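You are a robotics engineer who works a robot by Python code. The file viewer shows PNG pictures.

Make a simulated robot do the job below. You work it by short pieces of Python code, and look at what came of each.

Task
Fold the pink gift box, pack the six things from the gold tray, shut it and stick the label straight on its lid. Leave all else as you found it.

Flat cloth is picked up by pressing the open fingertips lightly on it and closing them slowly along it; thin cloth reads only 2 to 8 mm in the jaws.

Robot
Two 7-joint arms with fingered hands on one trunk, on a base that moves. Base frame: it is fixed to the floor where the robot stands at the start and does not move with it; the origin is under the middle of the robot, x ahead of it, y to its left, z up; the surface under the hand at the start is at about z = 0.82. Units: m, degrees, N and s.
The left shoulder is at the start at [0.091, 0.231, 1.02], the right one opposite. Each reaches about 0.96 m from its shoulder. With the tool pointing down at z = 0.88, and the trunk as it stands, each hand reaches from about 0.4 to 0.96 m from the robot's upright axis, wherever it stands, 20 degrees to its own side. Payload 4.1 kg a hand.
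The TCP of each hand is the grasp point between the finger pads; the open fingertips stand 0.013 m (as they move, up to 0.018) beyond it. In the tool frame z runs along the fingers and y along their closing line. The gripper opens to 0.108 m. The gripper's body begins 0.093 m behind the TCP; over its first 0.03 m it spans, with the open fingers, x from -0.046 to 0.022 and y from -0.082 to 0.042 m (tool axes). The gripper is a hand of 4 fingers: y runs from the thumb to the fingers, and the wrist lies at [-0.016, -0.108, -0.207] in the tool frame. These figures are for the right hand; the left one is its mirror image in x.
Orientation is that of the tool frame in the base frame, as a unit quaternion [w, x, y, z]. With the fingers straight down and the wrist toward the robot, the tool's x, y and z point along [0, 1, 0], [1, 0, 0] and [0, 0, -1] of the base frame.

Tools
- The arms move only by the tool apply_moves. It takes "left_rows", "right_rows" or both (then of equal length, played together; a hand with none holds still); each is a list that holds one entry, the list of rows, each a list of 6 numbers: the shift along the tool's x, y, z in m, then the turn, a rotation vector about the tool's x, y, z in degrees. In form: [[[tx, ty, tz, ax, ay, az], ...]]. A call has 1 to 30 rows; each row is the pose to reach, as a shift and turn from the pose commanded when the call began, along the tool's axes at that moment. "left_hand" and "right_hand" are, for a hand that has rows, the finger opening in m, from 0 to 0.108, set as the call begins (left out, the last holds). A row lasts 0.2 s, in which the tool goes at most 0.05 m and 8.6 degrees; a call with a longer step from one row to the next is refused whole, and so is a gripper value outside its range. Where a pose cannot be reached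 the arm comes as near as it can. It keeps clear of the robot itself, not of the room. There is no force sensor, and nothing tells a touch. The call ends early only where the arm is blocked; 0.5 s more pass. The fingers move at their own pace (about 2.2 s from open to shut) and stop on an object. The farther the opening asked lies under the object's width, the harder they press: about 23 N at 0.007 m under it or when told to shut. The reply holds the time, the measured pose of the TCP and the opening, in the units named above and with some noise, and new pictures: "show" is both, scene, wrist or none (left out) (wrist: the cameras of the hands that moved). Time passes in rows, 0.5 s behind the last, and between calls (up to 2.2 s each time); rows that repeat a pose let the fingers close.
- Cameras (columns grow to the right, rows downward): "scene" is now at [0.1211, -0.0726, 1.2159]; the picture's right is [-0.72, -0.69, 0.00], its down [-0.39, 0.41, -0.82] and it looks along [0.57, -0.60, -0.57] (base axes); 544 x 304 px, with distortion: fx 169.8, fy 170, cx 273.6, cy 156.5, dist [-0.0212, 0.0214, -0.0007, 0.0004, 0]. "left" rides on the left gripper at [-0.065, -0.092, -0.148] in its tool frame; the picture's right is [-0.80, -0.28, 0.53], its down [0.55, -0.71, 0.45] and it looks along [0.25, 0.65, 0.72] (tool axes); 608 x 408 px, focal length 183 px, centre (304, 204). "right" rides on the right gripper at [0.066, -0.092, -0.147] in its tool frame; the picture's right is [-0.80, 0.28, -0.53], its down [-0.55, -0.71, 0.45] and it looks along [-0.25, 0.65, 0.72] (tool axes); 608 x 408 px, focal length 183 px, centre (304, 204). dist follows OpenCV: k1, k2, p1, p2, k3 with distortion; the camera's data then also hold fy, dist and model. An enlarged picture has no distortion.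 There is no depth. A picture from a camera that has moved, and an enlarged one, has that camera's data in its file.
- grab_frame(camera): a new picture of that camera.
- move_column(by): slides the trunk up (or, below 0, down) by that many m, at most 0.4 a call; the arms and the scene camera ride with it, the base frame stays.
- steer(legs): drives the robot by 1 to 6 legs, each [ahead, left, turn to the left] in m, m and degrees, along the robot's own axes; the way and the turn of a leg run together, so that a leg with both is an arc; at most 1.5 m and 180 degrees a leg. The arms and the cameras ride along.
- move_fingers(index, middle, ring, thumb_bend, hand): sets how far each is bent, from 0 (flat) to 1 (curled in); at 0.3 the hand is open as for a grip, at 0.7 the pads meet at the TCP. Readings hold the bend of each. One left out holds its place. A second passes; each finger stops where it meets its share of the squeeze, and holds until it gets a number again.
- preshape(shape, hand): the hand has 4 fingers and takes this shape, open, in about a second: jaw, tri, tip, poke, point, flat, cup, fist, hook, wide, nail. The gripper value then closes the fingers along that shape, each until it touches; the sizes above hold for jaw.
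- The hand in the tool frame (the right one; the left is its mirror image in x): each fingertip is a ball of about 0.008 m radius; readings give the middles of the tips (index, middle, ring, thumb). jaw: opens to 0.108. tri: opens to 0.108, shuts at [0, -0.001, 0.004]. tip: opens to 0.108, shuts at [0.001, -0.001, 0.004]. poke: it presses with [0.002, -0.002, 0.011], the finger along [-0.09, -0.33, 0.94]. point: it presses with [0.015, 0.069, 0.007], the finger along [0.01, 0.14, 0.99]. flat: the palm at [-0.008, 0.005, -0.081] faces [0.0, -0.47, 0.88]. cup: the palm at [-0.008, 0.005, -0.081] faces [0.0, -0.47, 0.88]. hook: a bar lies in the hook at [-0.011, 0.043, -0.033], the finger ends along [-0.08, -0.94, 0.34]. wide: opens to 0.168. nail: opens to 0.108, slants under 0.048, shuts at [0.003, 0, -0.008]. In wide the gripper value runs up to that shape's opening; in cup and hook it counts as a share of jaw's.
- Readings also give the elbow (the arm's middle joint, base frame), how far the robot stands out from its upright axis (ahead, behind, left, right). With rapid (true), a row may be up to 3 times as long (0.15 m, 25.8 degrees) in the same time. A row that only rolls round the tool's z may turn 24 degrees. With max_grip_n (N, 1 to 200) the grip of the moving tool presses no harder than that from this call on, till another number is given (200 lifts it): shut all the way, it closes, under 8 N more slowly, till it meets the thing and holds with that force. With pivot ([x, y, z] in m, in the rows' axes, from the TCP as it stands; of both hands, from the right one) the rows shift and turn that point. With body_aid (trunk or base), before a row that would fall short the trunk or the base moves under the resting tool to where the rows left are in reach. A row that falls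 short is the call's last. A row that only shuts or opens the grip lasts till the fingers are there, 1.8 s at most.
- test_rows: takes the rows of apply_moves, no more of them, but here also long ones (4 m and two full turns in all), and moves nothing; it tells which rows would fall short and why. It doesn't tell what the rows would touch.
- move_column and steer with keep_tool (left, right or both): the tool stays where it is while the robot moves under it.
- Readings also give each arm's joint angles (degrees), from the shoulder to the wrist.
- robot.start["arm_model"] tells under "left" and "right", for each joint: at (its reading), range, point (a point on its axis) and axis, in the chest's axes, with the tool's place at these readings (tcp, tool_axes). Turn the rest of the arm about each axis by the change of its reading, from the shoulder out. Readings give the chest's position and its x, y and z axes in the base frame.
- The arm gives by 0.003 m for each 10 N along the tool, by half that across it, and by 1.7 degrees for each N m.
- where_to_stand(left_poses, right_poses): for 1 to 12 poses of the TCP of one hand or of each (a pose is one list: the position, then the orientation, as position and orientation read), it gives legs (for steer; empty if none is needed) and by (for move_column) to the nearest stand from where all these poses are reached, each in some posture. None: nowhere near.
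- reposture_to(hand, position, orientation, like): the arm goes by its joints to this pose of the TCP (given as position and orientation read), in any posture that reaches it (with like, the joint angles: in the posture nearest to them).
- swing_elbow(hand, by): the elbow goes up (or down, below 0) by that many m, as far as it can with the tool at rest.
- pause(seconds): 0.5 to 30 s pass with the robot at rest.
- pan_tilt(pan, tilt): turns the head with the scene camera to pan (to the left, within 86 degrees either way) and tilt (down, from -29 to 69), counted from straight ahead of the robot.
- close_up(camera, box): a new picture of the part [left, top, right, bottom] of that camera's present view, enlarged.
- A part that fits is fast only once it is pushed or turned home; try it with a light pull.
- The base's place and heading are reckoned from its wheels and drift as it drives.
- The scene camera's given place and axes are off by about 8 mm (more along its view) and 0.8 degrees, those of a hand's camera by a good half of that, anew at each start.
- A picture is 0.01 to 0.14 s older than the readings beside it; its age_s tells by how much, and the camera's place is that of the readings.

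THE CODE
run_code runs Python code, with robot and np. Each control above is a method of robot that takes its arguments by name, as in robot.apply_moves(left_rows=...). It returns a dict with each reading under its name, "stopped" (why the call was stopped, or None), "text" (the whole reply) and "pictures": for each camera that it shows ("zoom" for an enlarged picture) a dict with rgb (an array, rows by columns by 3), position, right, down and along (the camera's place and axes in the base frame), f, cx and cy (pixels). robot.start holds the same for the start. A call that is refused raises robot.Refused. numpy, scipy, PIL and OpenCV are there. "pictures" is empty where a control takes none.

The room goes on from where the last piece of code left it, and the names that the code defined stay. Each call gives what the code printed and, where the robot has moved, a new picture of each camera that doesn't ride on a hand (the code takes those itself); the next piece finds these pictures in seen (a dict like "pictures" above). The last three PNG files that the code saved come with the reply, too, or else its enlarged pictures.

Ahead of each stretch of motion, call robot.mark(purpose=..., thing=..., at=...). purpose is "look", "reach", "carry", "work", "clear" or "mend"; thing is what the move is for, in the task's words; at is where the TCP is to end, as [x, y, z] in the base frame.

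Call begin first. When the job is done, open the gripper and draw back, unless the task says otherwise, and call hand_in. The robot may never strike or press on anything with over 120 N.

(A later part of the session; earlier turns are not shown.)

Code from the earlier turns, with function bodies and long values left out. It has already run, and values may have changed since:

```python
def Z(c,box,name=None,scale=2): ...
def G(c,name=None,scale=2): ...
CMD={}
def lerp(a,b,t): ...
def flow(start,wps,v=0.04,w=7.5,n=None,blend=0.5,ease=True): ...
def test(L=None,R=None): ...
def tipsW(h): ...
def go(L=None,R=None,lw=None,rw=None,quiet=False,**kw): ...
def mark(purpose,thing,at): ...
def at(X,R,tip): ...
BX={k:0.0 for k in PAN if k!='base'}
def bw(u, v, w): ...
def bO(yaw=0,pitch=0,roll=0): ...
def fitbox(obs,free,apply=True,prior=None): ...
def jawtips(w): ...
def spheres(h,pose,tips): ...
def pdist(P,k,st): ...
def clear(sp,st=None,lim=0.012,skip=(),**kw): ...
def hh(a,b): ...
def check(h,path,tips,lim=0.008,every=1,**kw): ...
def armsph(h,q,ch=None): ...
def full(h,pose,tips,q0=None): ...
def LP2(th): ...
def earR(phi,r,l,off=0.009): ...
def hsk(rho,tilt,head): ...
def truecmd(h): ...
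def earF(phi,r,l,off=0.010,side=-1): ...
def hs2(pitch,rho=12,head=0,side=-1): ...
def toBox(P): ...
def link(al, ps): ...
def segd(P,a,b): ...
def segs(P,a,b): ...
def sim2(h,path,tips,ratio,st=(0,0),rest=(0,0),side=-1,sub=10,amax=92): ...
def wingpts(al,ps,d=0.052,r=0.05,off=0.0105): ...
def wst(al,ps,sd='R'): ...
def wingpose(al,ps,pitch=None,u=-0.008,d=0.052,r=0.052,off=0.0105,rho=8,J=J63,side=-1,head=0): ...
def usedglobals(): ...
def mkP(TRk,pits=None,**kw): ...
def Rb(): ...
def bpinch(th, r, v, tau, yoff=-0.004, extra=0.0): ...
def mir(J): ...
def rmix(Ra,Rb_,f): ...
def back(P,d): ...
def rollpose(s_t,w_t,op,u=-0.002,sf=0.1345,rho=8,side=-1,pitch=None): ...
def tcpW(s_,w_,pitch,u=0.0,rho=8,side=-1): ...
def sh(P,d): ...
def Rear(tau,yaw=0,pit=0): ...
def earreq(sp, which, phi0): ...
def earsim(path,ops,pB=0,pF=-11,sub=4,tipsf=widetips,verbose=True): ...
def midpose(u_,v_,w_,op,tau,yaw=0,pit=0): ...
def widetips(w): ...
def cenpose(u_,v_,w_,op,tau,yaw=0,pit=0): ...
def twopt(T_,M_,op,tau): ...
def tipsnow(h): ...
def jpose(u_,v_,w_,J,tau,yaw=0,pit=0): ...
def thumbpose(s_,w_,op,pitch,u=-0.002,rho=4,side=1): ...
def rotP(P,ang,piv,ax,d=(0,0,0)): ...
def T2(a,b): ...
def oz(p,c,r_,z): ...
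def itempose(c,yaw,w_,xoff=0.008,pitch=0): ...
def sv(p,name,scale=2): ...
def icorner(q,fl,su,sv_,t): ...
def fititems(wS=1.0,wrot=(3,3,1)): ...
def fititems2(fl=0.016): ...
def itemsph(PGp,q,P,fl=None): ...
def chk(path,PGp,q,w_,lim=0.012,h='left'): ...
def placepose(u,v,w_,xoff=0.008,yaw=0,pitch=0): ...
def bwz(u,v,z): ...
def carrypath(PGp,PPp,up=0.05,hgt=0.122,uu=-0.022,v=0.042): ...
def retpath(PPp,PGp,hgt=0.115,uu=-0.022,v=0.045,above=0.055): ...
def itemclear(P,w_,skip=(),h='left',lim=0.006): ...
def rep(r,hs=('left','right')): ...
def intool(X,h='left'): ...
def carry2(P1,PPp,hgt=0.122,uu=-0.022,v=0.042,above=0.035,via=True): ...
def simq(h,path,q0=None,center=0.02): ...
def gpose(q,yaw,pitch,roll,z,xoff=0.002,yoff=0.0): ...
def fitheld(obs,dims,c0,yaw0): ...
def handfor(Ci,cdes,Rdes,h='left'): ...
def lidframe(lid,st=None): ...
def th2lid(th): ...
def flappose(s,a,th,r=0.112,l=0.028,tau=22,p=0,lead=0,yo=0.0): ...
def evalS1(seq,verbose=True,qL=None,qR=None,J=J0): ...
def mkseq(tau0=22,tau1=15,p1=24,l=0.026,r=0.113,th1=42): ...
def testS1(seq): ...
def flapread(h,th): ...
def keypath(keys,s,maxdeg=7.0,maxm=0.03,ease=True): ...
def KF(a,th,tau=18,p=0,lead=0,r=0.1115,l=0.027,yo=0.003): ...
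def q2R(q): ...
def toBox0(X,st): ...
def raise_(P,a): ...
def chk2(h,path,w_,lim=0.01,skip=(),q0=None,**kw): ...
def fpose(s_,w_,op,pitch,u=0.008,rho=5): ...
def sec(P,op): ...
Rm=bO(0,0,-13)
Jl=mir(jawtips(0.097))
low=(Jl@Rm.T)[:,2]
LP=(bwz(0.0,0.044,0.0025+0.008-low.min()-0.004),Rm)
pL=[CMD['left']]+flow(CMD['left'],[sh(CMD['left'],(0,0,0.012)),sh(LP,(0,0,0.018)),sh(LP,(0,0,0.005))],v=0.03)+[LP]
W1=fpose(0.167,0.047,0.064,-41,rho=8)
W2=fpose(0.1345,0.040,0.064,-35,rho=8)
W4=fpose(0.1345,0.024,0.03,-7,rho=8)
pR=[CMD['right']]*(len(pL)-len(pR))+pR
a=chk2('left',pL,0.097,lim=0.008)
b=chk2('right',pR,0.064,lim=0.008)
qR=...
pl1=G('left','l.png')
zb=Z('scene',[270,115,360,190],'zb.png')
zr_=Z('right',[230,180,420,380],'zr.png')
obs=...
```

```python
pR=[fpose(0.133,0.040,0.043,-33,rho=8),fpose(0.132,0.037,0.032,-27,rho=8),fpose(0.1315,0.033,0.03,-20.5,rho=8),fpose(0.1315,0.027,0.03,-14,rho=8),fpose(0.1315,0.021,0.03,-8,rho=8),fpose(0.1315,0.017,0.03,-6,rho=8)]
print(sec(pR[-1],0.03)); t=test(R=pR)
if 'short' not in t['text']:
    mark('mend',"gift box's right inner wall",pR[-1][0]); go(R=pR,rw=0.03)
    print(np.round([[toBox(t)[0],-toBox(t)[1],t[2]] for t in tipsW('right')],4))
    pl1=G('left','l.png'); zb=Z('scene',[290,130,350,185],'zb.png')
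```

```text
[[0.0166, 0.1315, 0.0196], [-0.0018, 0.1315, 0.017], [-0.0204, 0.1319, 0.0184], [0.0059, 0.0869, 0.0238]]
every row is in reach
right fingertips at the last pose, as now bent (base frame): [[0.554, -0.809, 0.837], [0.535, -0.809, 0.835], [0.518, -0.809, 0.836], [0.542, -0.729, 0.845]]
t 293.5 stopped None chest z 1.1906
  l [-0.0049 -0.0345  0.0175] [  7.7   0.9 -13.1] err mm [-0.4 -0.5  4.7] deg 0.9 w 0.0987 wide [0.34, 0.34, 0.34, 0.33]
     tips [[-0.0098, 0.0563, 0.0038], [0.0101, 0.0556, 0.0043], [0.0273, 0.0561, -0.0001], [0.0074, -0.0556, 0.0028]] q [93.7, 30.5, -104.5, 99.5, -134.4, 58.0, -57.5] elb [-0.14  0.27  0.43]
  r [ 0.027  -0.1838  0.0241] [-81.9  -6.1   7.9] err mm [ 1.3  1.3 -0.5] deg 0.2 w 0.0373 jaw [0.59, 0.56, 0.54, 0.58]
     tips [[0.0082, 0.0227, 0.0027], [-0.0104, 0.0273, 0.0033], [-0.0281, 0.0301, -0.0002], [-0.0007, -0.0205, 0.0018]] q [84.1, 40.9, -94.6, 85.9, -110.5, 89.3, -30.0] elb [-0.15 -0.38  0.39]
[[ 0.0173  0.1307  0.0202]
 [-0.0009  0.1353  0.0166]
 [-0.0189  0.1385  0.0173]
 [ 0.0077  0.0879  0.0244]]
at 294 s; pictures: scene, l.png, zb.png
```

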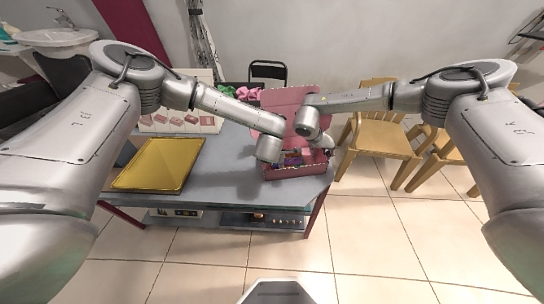

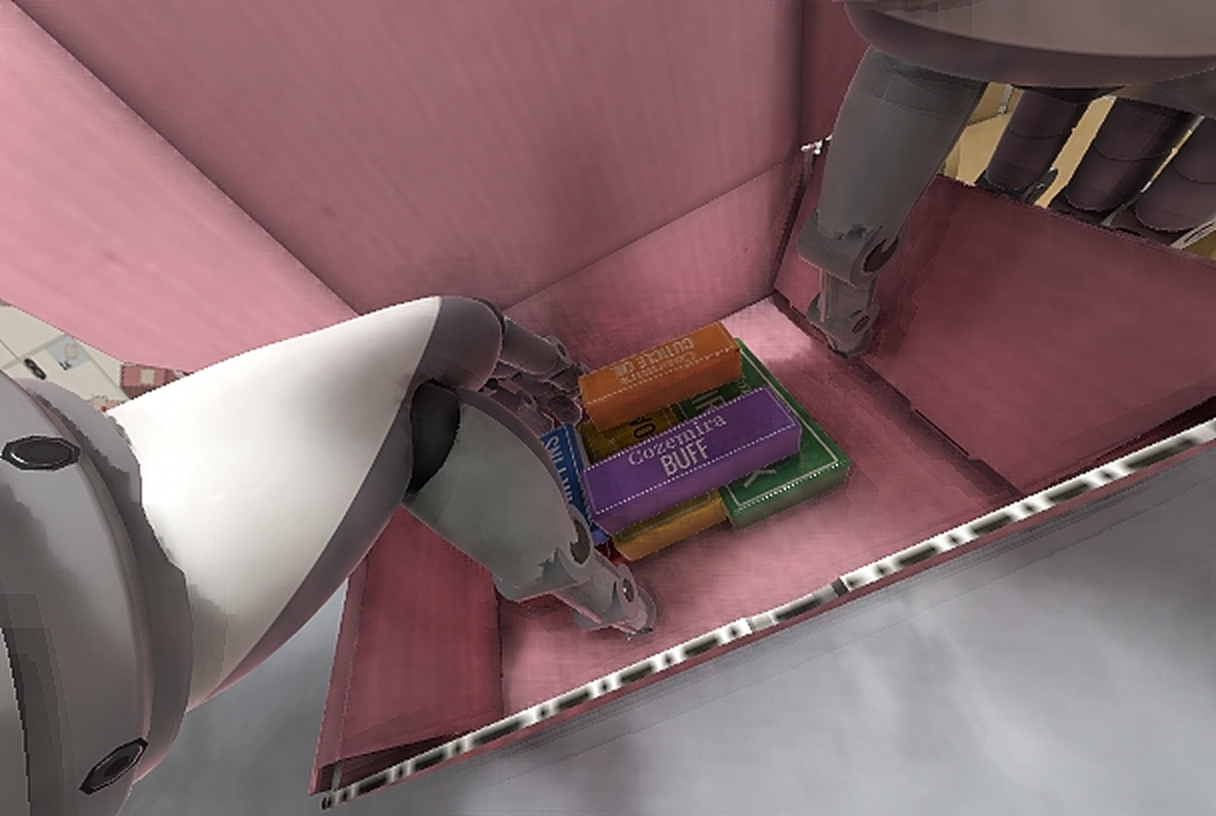

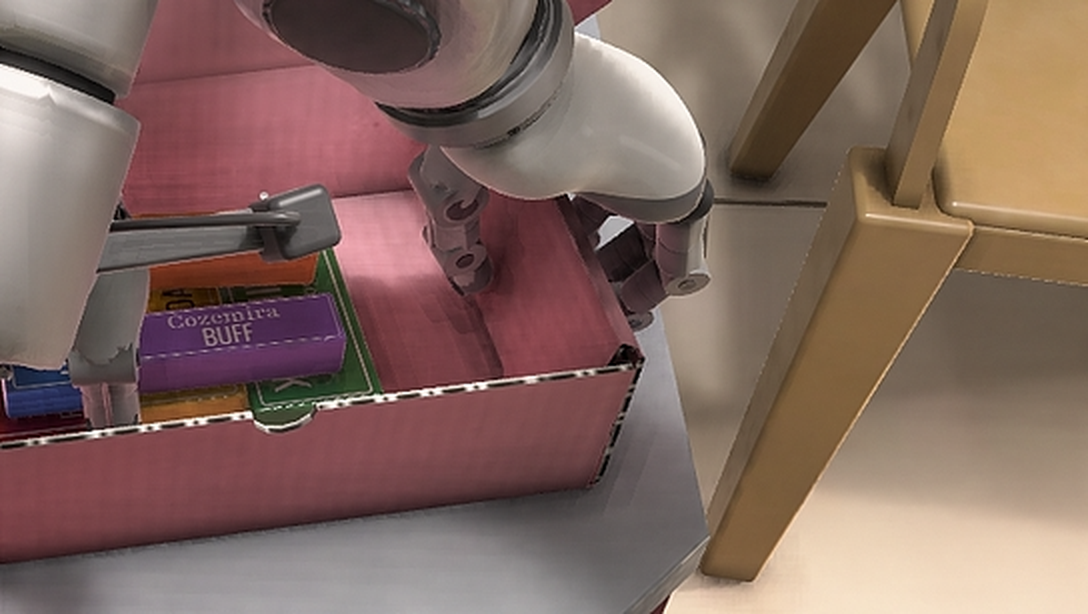

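```python
Wq=tcpW(0.1235,0.0245,-5,u=0.0075,rho=8); print(np.round(toBox(CMD['right'][0]),4))
go(R=[lerp(CMD['right'],Wq,0.7),Wq,Wq],rw=0.0)
print(np.round([[toBox(t)[0],-toBox(t)[1],t[2]] for t in tipsW('right')],4))
zl_=Z('left',[370,60,608,260],'zl.png'); zb=Z('scene',[300,140,345,180],'zb.png')
```

```text
[ 0.007  -0.1095  0.0246]
t 295.3 stopped None chest z 1.1895
  l [-0.004  -0.034   0.0161] [  7.3   0.9 -13.1] err mm [0.4 0.  3.3] deg 0.9 w 0.0991 wide [0.34, 0.33, 0.34, 0.33]
     tips [[-0.0098, 0.0563, 0.0038], [0.0087, 0.0582, 0.0044], [0.0273, 0.0561, -0.0001], [0.0074, -0.0556, 0.0028]] q [93.7, 30.5, -104.5, 99.4, -134.4, 57.7, -57.7] elb [-0.14  0.27  0.43]
  r [ 0.029  -0.1957  0.0255] [-82.   -5.3   7.7] err mm [0.8 3.2 1. ] deg 0.4 w 0.015 jaw [0.7, 0.69, 0.63, 0.66]
     tips [[0.0084, 0.0106, 0.0029], [-0.0093, 0.0122, 0.0018], [-0.0272, 0.0181, -0.0016], [0.0005, -0.0082, 0.0011]] q [84.1, 41.9, -95.0, 86.1, -110.9, 89.2, -30.7] elb [-0.16 -0.38  0.39]
[[ 0.0176  0.1308  0.0228]
 [-0.0001  0.1325  0.0214]
 [-0.0182  0.1387  0.0218]
 [ 0.0093  0.1122  0.0252]]
at 295 s; pictures: scene, zl.png, zb.png
```

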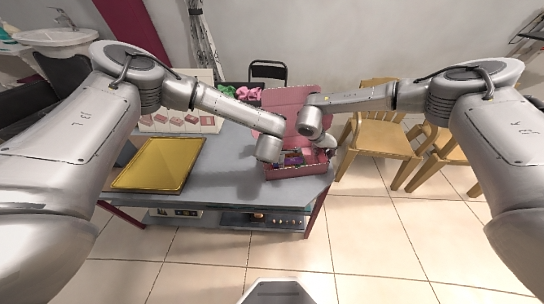

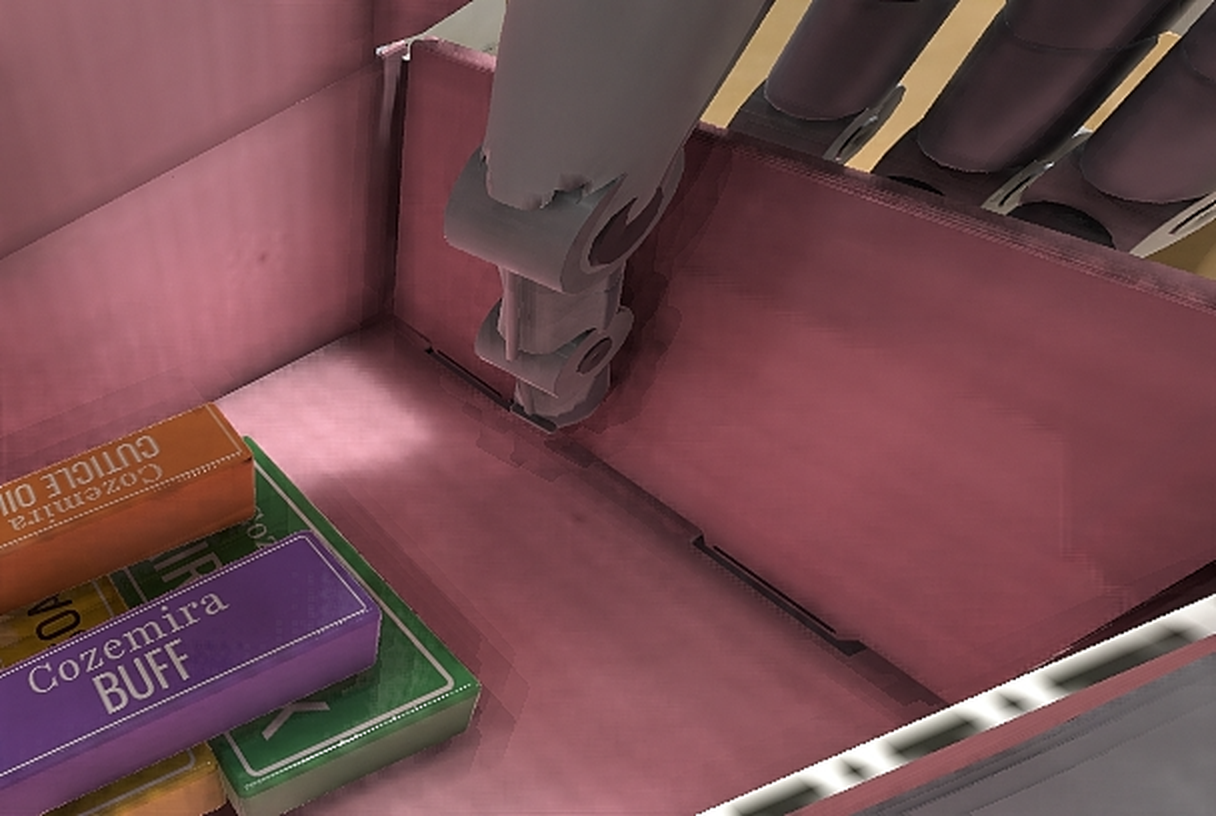

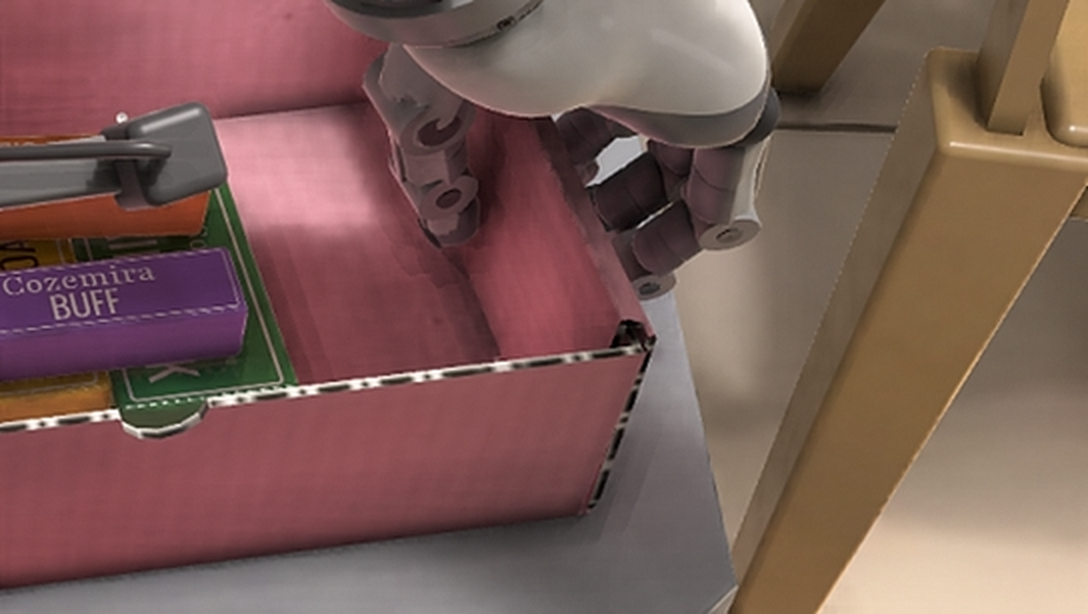

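```python
Wd=sh(tcpW(0.1215,0.0245,-5,u=0.0075,rho=8),(0,0,-0.007))
go(R=[lerp(CMD['right'],Wd,0.5),Wd])
print(np.round([[toBox(t)[0],-toBox(t)[1],t[2]] for t in tipsW('right')],4))
zl_=Z('left',[370,60,608,260],'zl.png'); zb=Z('scene',[300,140,345,180],'zb.png')
```

```text
t 296.2 stopped None chest z 1.1898
  l [-0.0042 -0.0345  0.0165] [  7.3   1.  -13.1] err mm [ 0.3 -0.5  3.7] deg 1.0 w 0.0995 wide [0.34, 0.32, 0.34, 0.33]
     tips [[-0.0098, 0.0563, 0.0038], [0.0103, 0.0576, 0.004], [0.0273, 0.0561, -0.0001], [0.0074, -0.0556, 0.0028]] q [93.6, 30.5, -104.6, 99.2, -134.4, 57.5, -57.8] elb [-0.14  0.27  0.43]
  r [ 0.0296 -0.1958  0.024 ] [-82.1  -5.3   8.1] err mm [1.7 1.1 6.5] deg 0.3 w 0.0136 jaw [0.7, 0.69, 0.67, 0.66]
     tips [[0.0084, 0.0106, 0.0029], [-0.0093, 0.0122, 0.0018], [-0.027, 0.013, -0.0002], [0.0005, -0.0082, 0.0011]] q [83.9, 41.6, -95.0, 85.7, -111.2, 89.2, -30.5] elb [-0.16 -0.38  0.39]
[[ 0.0182  0.131   0.0214]
 [ 0.0005  0.1326  0.0198]
 [-0.0173  0.1336  0.0192]
 [ 0.0099  0.1124  0.0237]]
at 296 s; pictures: scene, zl.png, zb.png
```

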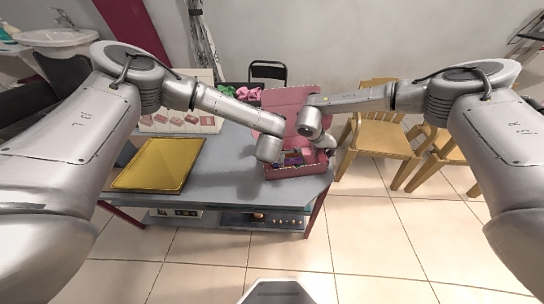

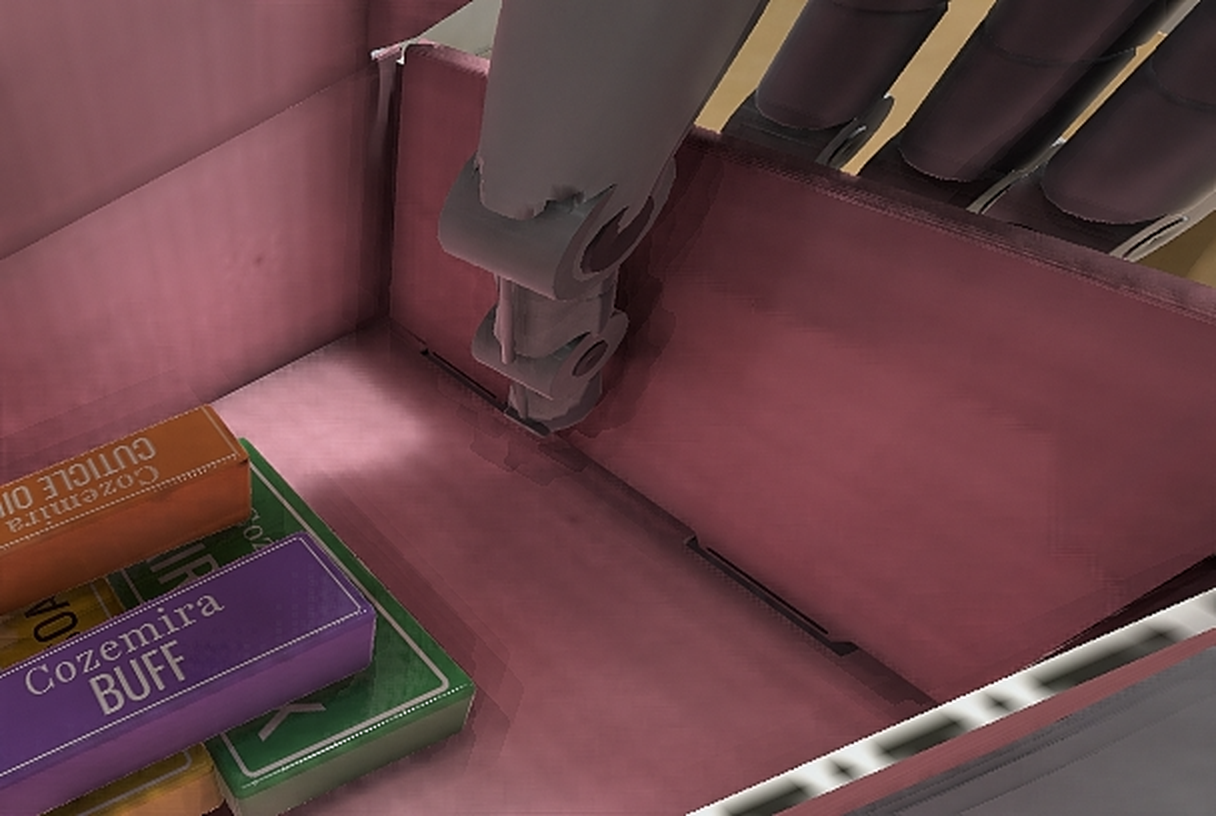

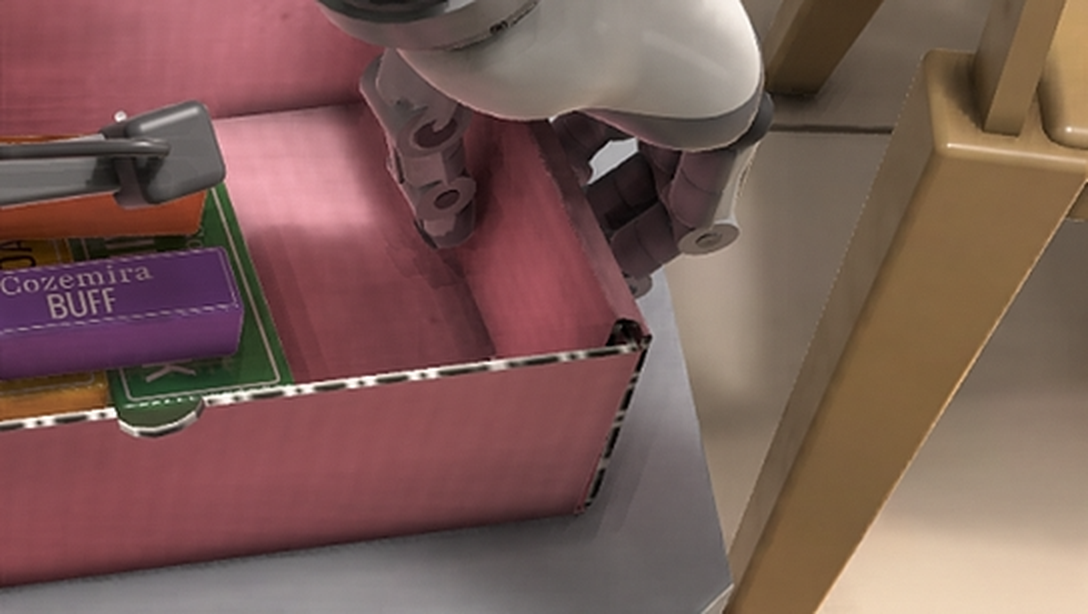

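```python
zt=Z('left',[480,175,560,235],'zl.png'); zs_=Z('scene',[315,152,335,172],'zb.png')
```

```text
at 296 s; pictures: zl.png, zb.png
```

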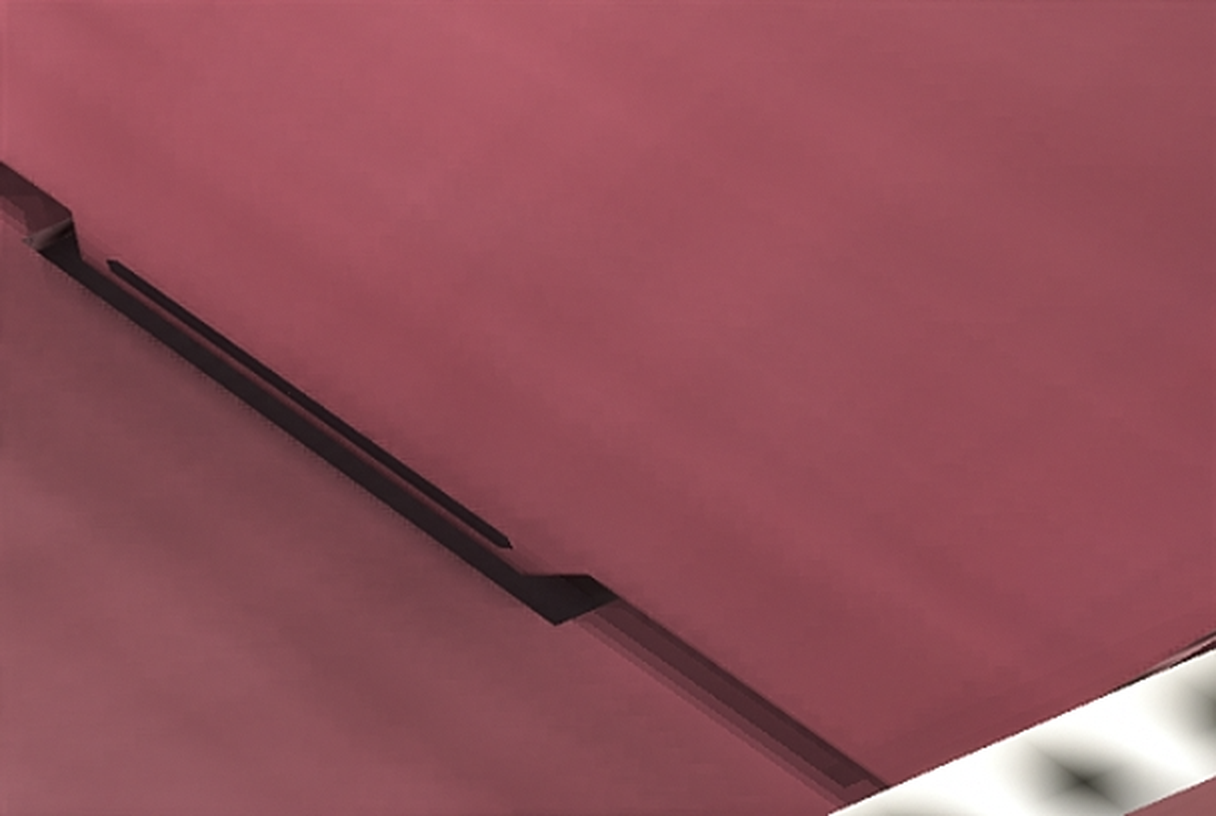

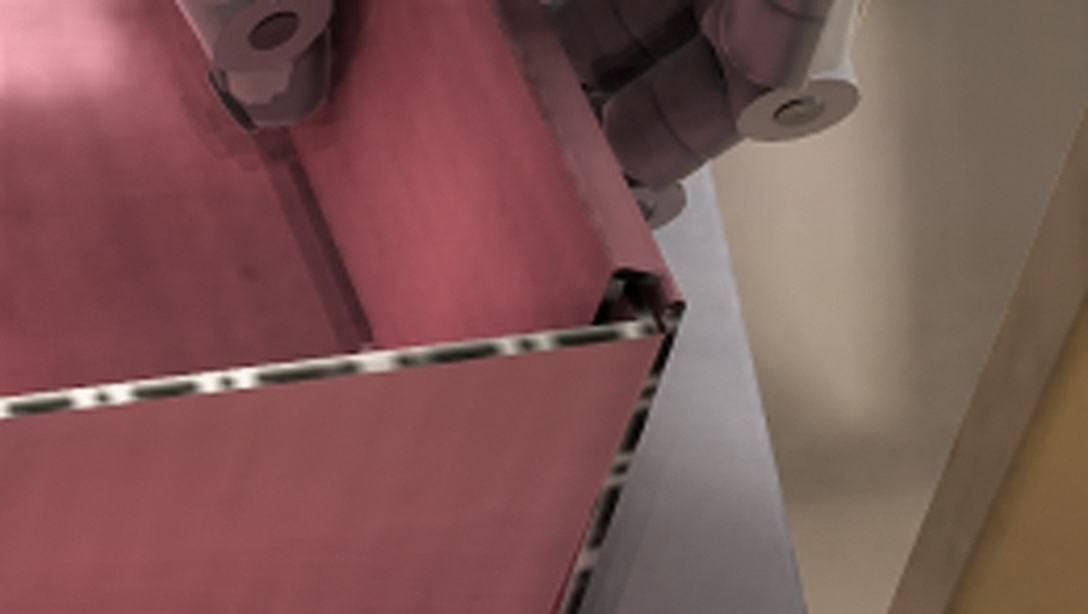

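```python
for nm,cs in (('slot',((40,253),(556,626),(618,597))),('tab tip',((82,260),(522,574))),('wall foot',((72,216),(590,575),(888,785)))):
    for z in (0.003,0.004,0.0055,0.007): print(nm,z,[np.round(toBox(oz(zt,*c,z)),4)[:2].tolist() for c in cs])
print('scene foot',[[np.round(toBox(oz(zs_,*c,z)),4)[:2].tolist() for c in ((290,130),(372,345))] for z in (0.004,0.0055,0.007)])
```

```text
slot 0.003 [[-0.0239, -0.1188], [-0.0564, -0.1188], [-0.0563, -0.1225]]
slot 0.004 [[-0.0244, -0.1181], [-0.0566, -0.118], [-0.0565, -0.1217]]
slot 0.0055 [[-0.025, -0.1169], [-0.0569, -0.1169], [-0.0568, -0.1205]]
slot 0.007 [[-0.0256, -0.1158], [-0.0573, -0.1157], [-0.0572, -0.1193]]
tab tip 0.003 [[-0.0255, -0.1202], [-0.0532, -0.1202]]
tab tip 0.004 [[-0.0259, -0.1194], [-0.0534, -0.1194]]
tab tip 0.0055 [[-0.0266, -0.1182], [-0.0538, -0.1183]]
tab tip 0.007 [[-0.0272, -0.1171], [-0.0542, -0.1171]]
wall foot 0.003 [[-0.0226, -0.1223], [-0.0547, -0.1226], [-0.0698, -0.1226]]
wall foot 0.004 [[-0.023, -0.1215], [-0.0549, -0.1218], [-0.0699, -0.1218]]
wall foot 0.0055 [[-0.0236, -0.1203], [-0.0552, -0.1206], [-0.0701, -0.1206]]
wall foot 0.007 [[-0.0243, -0.1192], [-0.0556, -0.1195], [-0.0704, -0.1194]]
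scene foot [[[0.0161, -0.1196], [-0.0247, -0.1186]], [[0.0149, -0.1189], [-0.0259, -0.1179]], [[0.0136, -0.1182], [-0.027, -0.1173]]]
at 296 s; pictures: none, as the robot has not moved
```

```python
Wd2=sh(Wd,(0,0,-0.009))
go(R=[lerp(Wd,Wd2,0.4),lerp(Wd,Wd2,0.75),Wd2])
print(np.round([[toBox(t)[0],-toBox(t)[1],t[2]] for t in tipsW('right')],4))
zt=Z('left',[480,175,560,235],'zl.png'); zs_=Z('scene',[315,152,335,172],'zb.png')
```

```text
t 297.3 stopped None chest z 1.1917
  l [-0.0041 -0.0348  0.0175] [  7.3   0.9 -13.1] err mm [ 0.4 -0.8  4.7] deg 0.9 w 0.0995 wide [0.34, 0.33, 0.34, 0.33]
     tips [[-0.0098, 0.0563, 0.0038], [0.0096, 0.0572, 0.0045], [0.0273, 0.0561, -0.0001], [0.0074, -0.0556, 0.0028]] q [93.5, 30.5, -104.6, 98.9, -134.4, 57.4, -58.0] elb [-0.14  0.27  0.43]
  r [ 0.0292 -0.1959  0.0224] [-82.1  -4.8   8.6] err mm [ 1.3  1.  13.9] deg 0.6 w 0.013 jaw [0.7, 0.69, 0.68, 0.66]
     tips [[0.0093, 0.0108, 0.0034], [-0.0103, 0.0113, 0.002], [-0.027, 0.0124, -0.0008], [0.0005, -0.0082, 0.0011]] q [83.7, 41.3, -95.2, 85.5, -111.7, 89.1, -30.1] elb [-0.15 -0.38  0.39]
[[ 0.0188  0.1312  0.0195]
 [-0.0008  0.1318  0.018 ]
 [-0.0177  0.1331  0.0181]
 [ 0.0095  0.1124  0.0221]]
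at 297 s; pictures: scene, zl.png, zb.png
```

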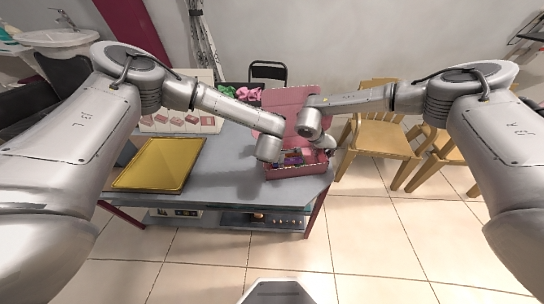

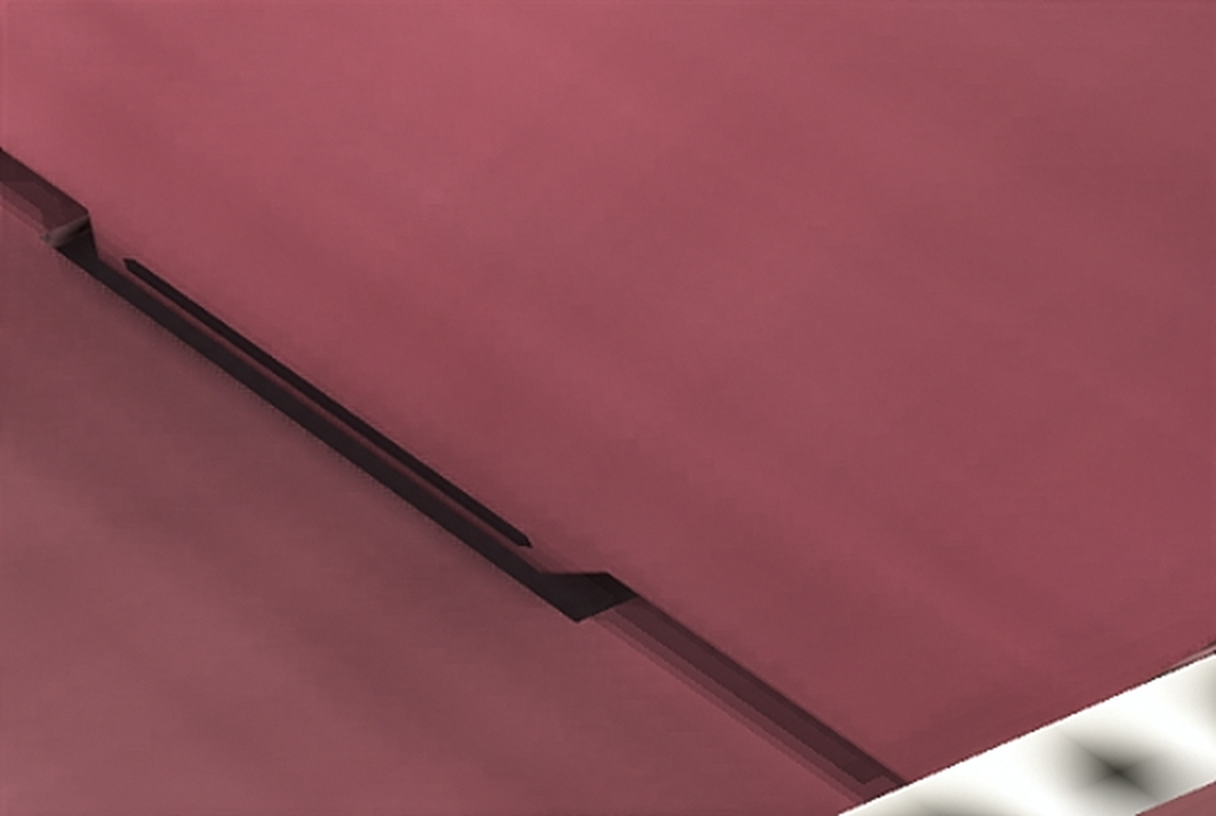

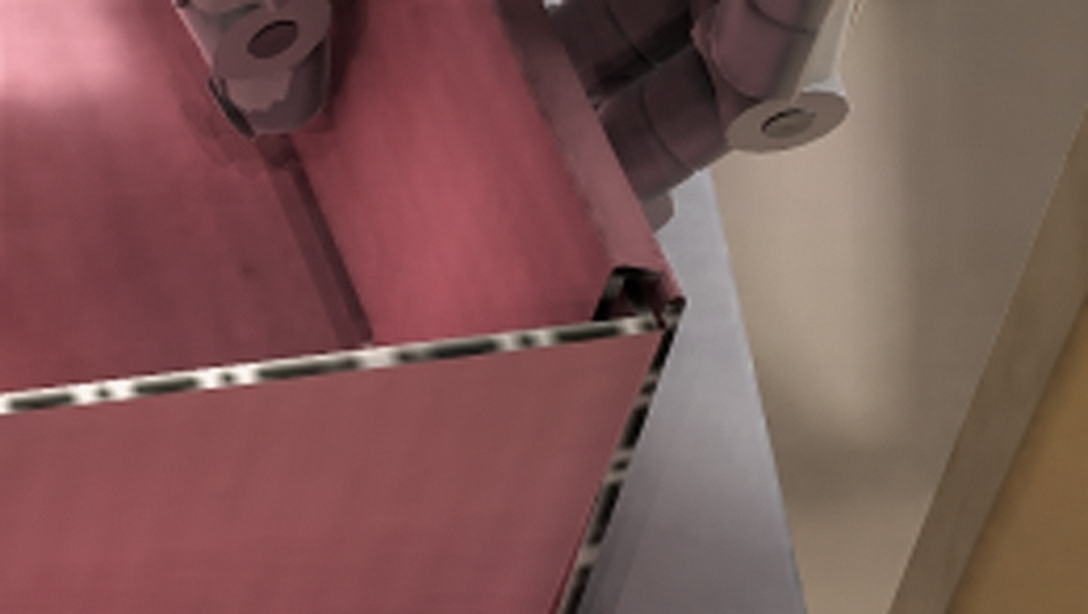

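```python
Wu=sh(Wd2,(0,0,0.0115))
go(R=[Wu],quiet=True); go(R=[Wu],rw=0.026)
print(np.round([[toBox(t)[0],-toBox(t)[1],t[2]] for t in tipsW('right')],4))
zt=Z('left',[480,175,560,235],'zl.png'); zs_=Z('scene',[315,152,335,172],'zb.png'); zl_=Z('left',[370,60,608,260],'zl2.png')
```

```text
t 298.0 stopped None chest z 1.19
t 300.2 stopped None chest z 1.1903
  l [-0.0024 -0.0346  0.0175] [  7.5   1.  -13. ] err mm [ 2.  -0.5  4.7] deg 1.0 w 0.0984 wide [0.34, 0.34, 0.34, 0.33]
     tips [[-0.0098, 0.0563, 0.0038], [0.0096, 0.0558, 0.0043], [0.0273, 0.0561, -0.0001], [0.0074, -0.0556, 0.0028]] q [93.7, 30.5, -104.6, 99.3, -134.5, 58.0, -57.6] elb [-0.14  0.27  0.43]
  r [ 0.0284 -0.1974  0.0203] [-82.1  -5.    8. ] err mm [ 0.6 -0.5  0.3] deg 0.1 w 0.0277 jaw [0.6, 0.61, 0.61, 0.6]
     tips [[0.0086, 0.0207, 0.0036], [-0.0091, 0.02, 0.0039], [-0.0263, 0.0204, 0.0004], [-0.0012, -0.0232, 0.0026]] q [83.7, 41.7, -95.2, 85.9, -111.4, 89.1, -30.3] elb [-0.16 -0.38  0.39]
[[ 0.0172  0.1424  0.0161]
 [-0.0003  0.1417  0.0135]
 [-0.0178  0.1424  0.0145]
 [ 0.0069  0.0988  0.0196]]
at 300 s; pictures: scene, zl.png, zb.png, zl2.png
```

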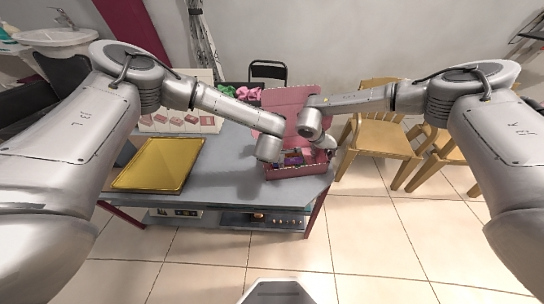

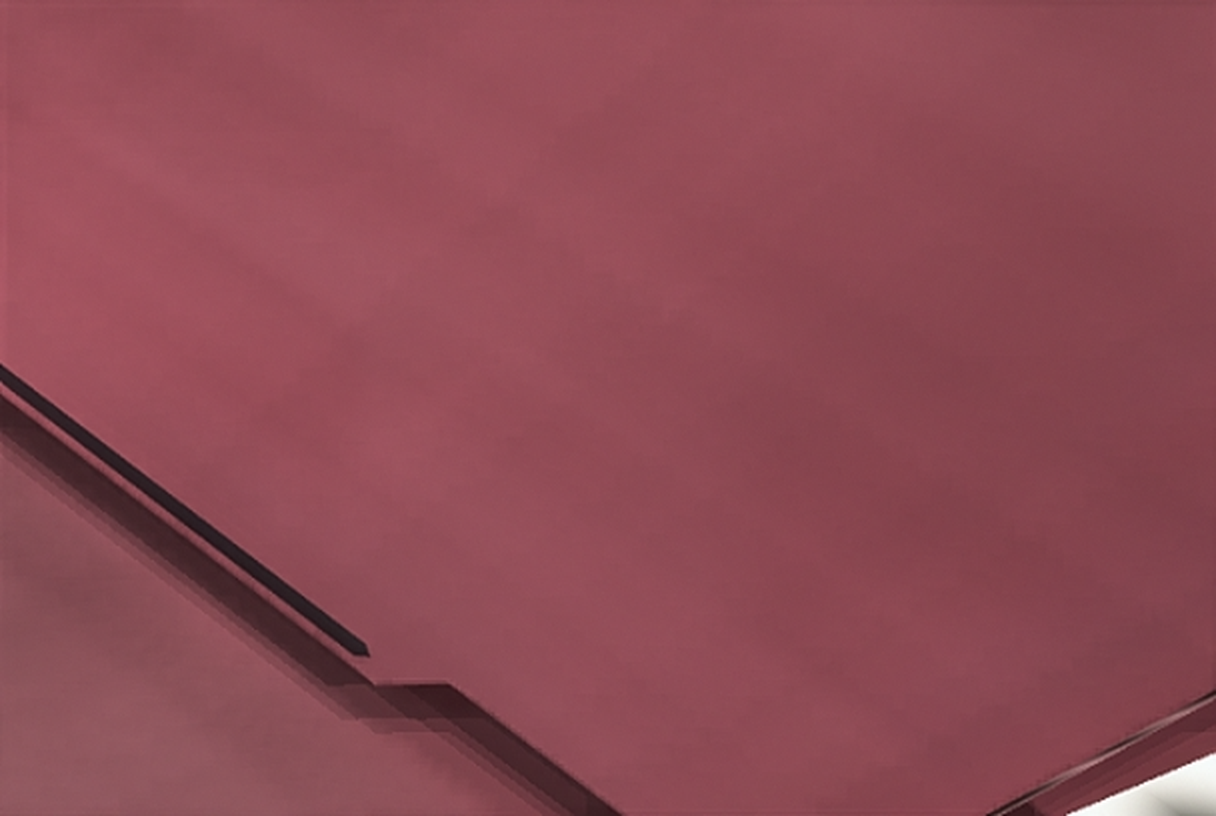

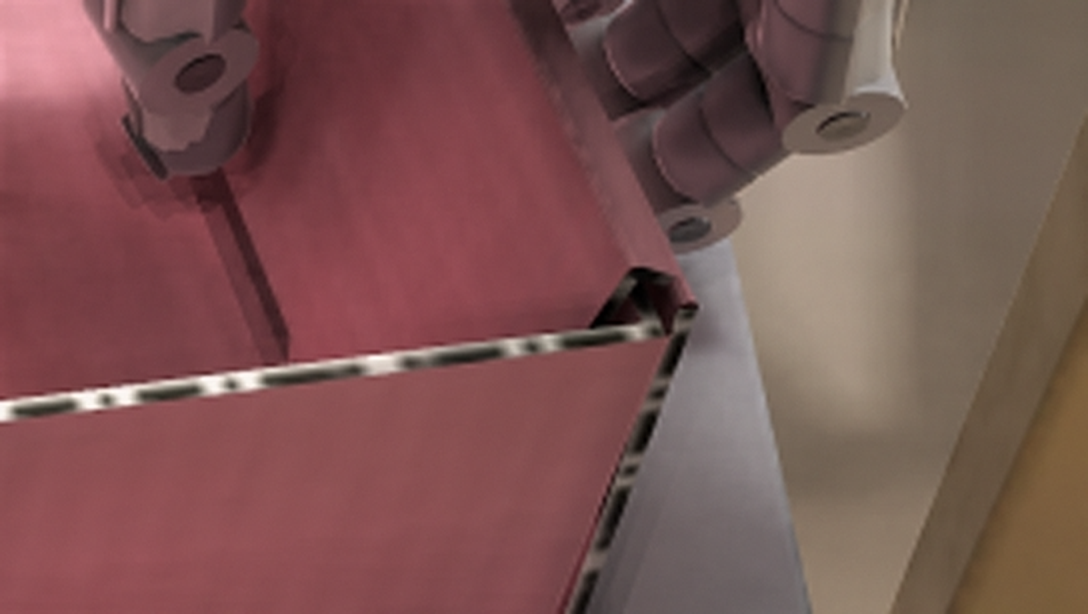

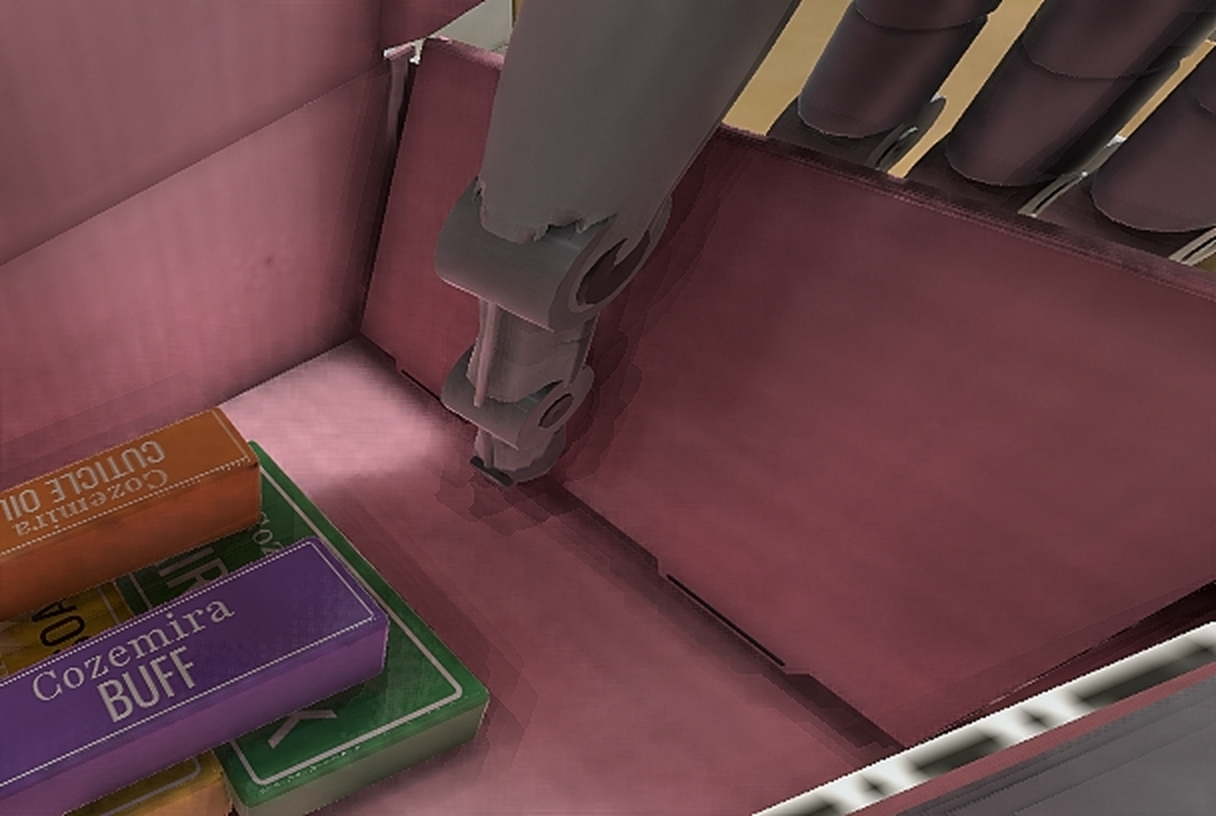

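```python
BX.update(sR=90,tR=72,iR=108,B=85); BX['y']-=0.002
RS=tcpW(0.1215,0.0245,-3,u=0.0125,rho=6)
spR,qR,e=full('right',RS,jawtips(0.008)); print(clear(spR,lim=0.012))
def hhv(a,b):
    A=np.array([x[1] for x in a]);B_=np.array([x[1] for x in b]); return (np.linalg.norm(A[:,None]-B_[None],axis=2)-np.array([x[2] for x in a])[:,None]-np.array([x[2] for x in b])[None]).min()
Xp=bw(-0.064,-0.119,0.079+0.008); res=[]
for op in (0.003,0.04):
  J=mir(jawtips(op))
  for ti,tn in ((0,'i8'),(2,'r8'),(3,'t3')):
    for yw in range(-50,101,15):
      for pt_ in range(-10,61,10):
        for rl in range(-60,46,15):
            Rm=bO(yw,pt_,rl); P=at(Xp,Rm,J[ti]); T_=P[0]+J@Rm.T
            sp=spheres('left',P,J); d=hhv(sp,spR)
            if d<0.006: continue
            if clear([x for x in sp if x[0] not in (tn,)],lim=0.002,skip=('base','lid','tuck','dL','sL','tL','iL','eFL','eBL','B','eBR')): continue
            root=np.array([0,0.029,-0.087]) if ti<3 else np.array([0,-0.027,-0.10]); ch=J[ti]-root; ch[0]=0; ch/=np.linalg.norm(ch)
            f=Rm.T@[0,0,-1.]; tr=f[1]*ch[2]-f[2]*ch[1]
            res.append((abs(tr),op,tn,yw,pt_,rl,round(d,3),round(f[0],2),P))
res.sort(key=lambda r:r[0]); print(len(res)); n=0
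for r in res:
    J=mir(jawtips(r[1])); sp,q,e=full('left',r[-1],J,[98,12,-103,77,-117,66,-74])
    d=hhv(sp,spR)
    if e<0.001 and d>0.006 and abs(q[5])<110 and abs(q[6])<160:
        print(round(r[0],2),r[1:8],hh(sp,spR),np.round(q)); n+=1
        if n>22: break
```

```text
base~m8(in)11 lid~cam(in)10 eFR~r8(out)2 eBR~i8(out)2 sR~i8(out)-1 tR~tb2(out)8 iR~t3(out)-2 table~m8 11
373
0.0 (0.003, 't3', 55, -10, -45, np.float64(0.013), np.float64(0.71)) i3/neck 13 [  96.    4.  -93.   89. -134.   92.    5.]
0.0 (0.04, 't3', 55, 0, -60, np.float64(0.013), np.float64(0.87)) i8/tb2 13 [  92.   -1.  -96.   88. -148.  107.   16.]
0.0 (0.04, 't3', 55, 0, -45, np.float64(0.009), np.float64(0.71)) i2/flange 9 [  97.    0.  -94.   84. -132.  100.    5.]
0.0 (0.04, 't3', 70, 0, -45, np.float64(0.022), np.float64(0.71)) i3/flange 22 [  97.   -6.  -93.   72. -125.  107.   10.]
0.08 (0.04, 't3', 40, 10, -60, np.float64(0.006), np.float64(0.87)) i8/tb1 6 [  92.    0.  -98.   92. -153.  106.   11.]
0.09 (0.003, 't3', 40, 0, -60, np.float64(0.018), np.float64(0.87)) i4/neck 18 [  91.    4.  -96.   97. -157.   99.   10.]
0.12 (0.04, 't3', 55, 10, -45, np.float64(0.011), np.float64(0.71)) i5/neck 11 [  98.   -6.  -96.   75. -129.  107.    4.]
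0.13 (0.04, 't3', 70, -10, -45, np.float64(0.018), np.float64(0.71)) i8/tb2 18 [  96.    0.  -92.   81. -129.  100.   11.]
0.14 (0.04, 'i8', 10, 10, -30, np.float64(0.007), np.float64(0.5)) i4/palm 7 [ 102.    7.  -98.   98. -138.   82.  -23.]
0.17 (0.003, 't3', 25, 10, -60, np.float64(0.013), np.float64(0.87)) i4/neck 13 [  90.    6.  -98.  101. -163.   97.    6.]
0.17 (0.003, 't3', 40, 10, -60, np.float64(0.019), np.float64(0.87)) i8/palm 19 [  92.   -3.  -98.   90. -152.  106.   12.]
0.23 (0.003, 'r8', -5, 40, -60, np.float64(0.007), np.float64(0.87)) i7/palm 7 [  99.   -4. -108.   97. -164.  103.   12.]
0.24 (0.003, 't3', 40, 10, -45, np.float64(0.01), np.float64(0.71)) i4/neck 10 [  98.   -2.  -97.   85. -137.  100.    0.]
0.24 (0.04, 'r8', -5, 30, -60, np.float64(0.007), np.float64(0.87)) i5/palm 7 [ 103.   -2. -110.  102. -164.   94.   15.]
0.25 (0.003, 't3', 25, 20, -60, np.float64(0.017), np.float64(0.87)) i8/palm 17 [  92.   -1. -100.   94. -159.  106.    8.]
0.28 (0.04, 'i8', -5, 20, -30, np.float64(0.008), np.float64(0.5)) i4/palm 8 [ 101.    8. -102.  104. -151.   83.  -24.]
0.28 (0.04, 'i8', 10, 20, -30, np.float64(0.014), np.float64(0.5)) i4/palm 14 [ 102.   -0. -101.   95. -141.   92.  -18.]
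0.28 (0.003, 'r8', -5, 30, 15, np.float64(0.007), np.float64(-0.26)) m5/palm 7 [ 112.  -14. -108.   73. -127.   88.  -66.]
0.29 (0.003, 'r8', -35, 30, 0, np.float64(0.007), np.float64(0.0)) r3/palm 7 [ 110.    4. -109.  103. -157.   72.  -51.]
0.29 (0.003, 'r8', -20, 30, 0, np.float64(0.007), np.float64(0.0)) r5/palm 7 [ 111.   -3. -107.   93. -144.   80.  -50.]
0.29 (0.003, 'r8', -5, 30, 0, np.float64(0.007), np.float64(0.0)) m5/palm 7 [ 111.   -9. -106.   82. -133.   87.  -50.]
0.3 (0.003, 'r8', -35, 50, -60, np.float64(0.007), np.float64(0.87)) i5/palm 7 [ 119.  -18. -135.  102. -164.   91.   47.]
0.3 (0.003, 'r8', -20, 50, -60, np.float64(0.011), np.float64(0.87)) i5/palm 11 [ 106.   -8. -118.   98. -164.  101.   22.]
at 300 s; pictures: none, as the robot has not moved
```

```python
RS=tcpW(0.1215,0.0245,-3,u=0.015,rho=6)
spR,qR,e=full('right',RS,jawtips(0.008)); print(clear(spR,lim=0.012))
Xp=bw(-0.066,-0.1175,0.079+0.008); res=[]
for op in (0.03,0.045):
    J=mir(jawtips(op))
    for yw in range(-20,31,10):
      for pt_ in range(10,41,5):
        for rl in range(-30,11,5):
            Rm=bO(yw,pt_,rl); P=at(Xp,Rm,J[0]); sp=spheres('left',P,J); d=hhv(sp,spR)
            if d<0.010: continue
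            if clear([x for x in sp if x[0] not in ('i8','i7')],lim=0.004,skip=('base','lid','tuck','dL','sL','tL','iL','eFL','eBL','B','eBR')): continue
            ch=J[0]-np.array([0,0.029,-0.087]); ch[0]=0; ch/=np.linalg.norm(ch); f=Rm.T@[0,0,-1.]; tr=f[1]*ch[2]-f[2]*ch[1]
            res.append((abs(tr)+0.3*abs(f[0]),op,yw,pt_,rl,round(d,3),round(tr,2),round(f[0],2),P))
res.sort(key=lambda r:r[0])
for r in res[:10]:
    sp,q,e=full('left',r[-1],mir(jawtips(r[1])),[98,12,-103,77,-117,66,-74]); print(r[1:8],hh(sp,spR),np.round(q),round(e,4))
```

```text
base~m8(in)11 lid~cam(in)8 eFR~r8(out)2 eBR~i8(out)2 sR~i8(out)-1 tR~tb2(out)8 iR~t3(out)-2 table~m8 11
(0.03, 20, 20, -5, np.float64(0.01), np.float64(-0.27), np.float64(0.09)) i4/palm 10 [ 108.   -9. -100.   73. -118.   96.  -44.] 0.0
(0.045, 10, 20, 0, np.float64(0.013), np.float64(-0.35), np.float64(0.0)) i5/palm 13 [ 109.   -7. -101.   79. -120.   92.  -50.] 0.0002
(0.045, 20, 20, 0, np.float64(0.013), np.float64(-0.35), np.float64(0.0)) i5/palm 13 [ 108.  -11. -100.   69. -115.   97.  -49.] 0.0
(0.045, 30, 20, 0, np.float64(0.013), np.float64(-0.35), np.float64(0.0)) w3/fa7 11 [ 107.  -15. -100.   58. -111.  102.  -49.] 0.0
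(0.03, 0, 25, 0, np.float64(0.01), np.float64(-0.36), np.float64(0.0)) m4/palm 10 [ 110.   -5. -104.   87. -128.   90.  -48.] 0.0
(0.03, 10, 25, 0, np.float64(0.013), np.float64(-0.36), np.float64(0.0)) i5/palm 13 [ 110.   -9. -103.   78. -122.   95.  -48.] 0.0
(0.03, 20, 25, 0, np.float64(0.013), np.float64(-0.36), np.float64(0.0)) i5/palm 13 [ 108.  -13. -102.   68. -117.  100.  -48.] 0.0
(0.03, 30, 25, 0, np.float64(0.013), np.float64(-0.36), np.float64(0.0)) i5/palm 13 [ 107.  -17. -102.   57. -114.  104.  -49.] 0.0
(0.045, 0, 15, -25, np.float64(0.01), np.float64(-0.24), np.float64(0.42)) i4/palm 10 [ 103.    7. -100.  101. -141.   81.  -28.] 0.0
(0.03, 0, 20, -25, np.float64(0.011), np.float64(-0.25), np.float64(0.42)) i4/palm 11 [ 103.    4. -102.  100. -143.   85.  -26.] 0.0001
at 300 s; pictures: none, as the robot has not moved
```

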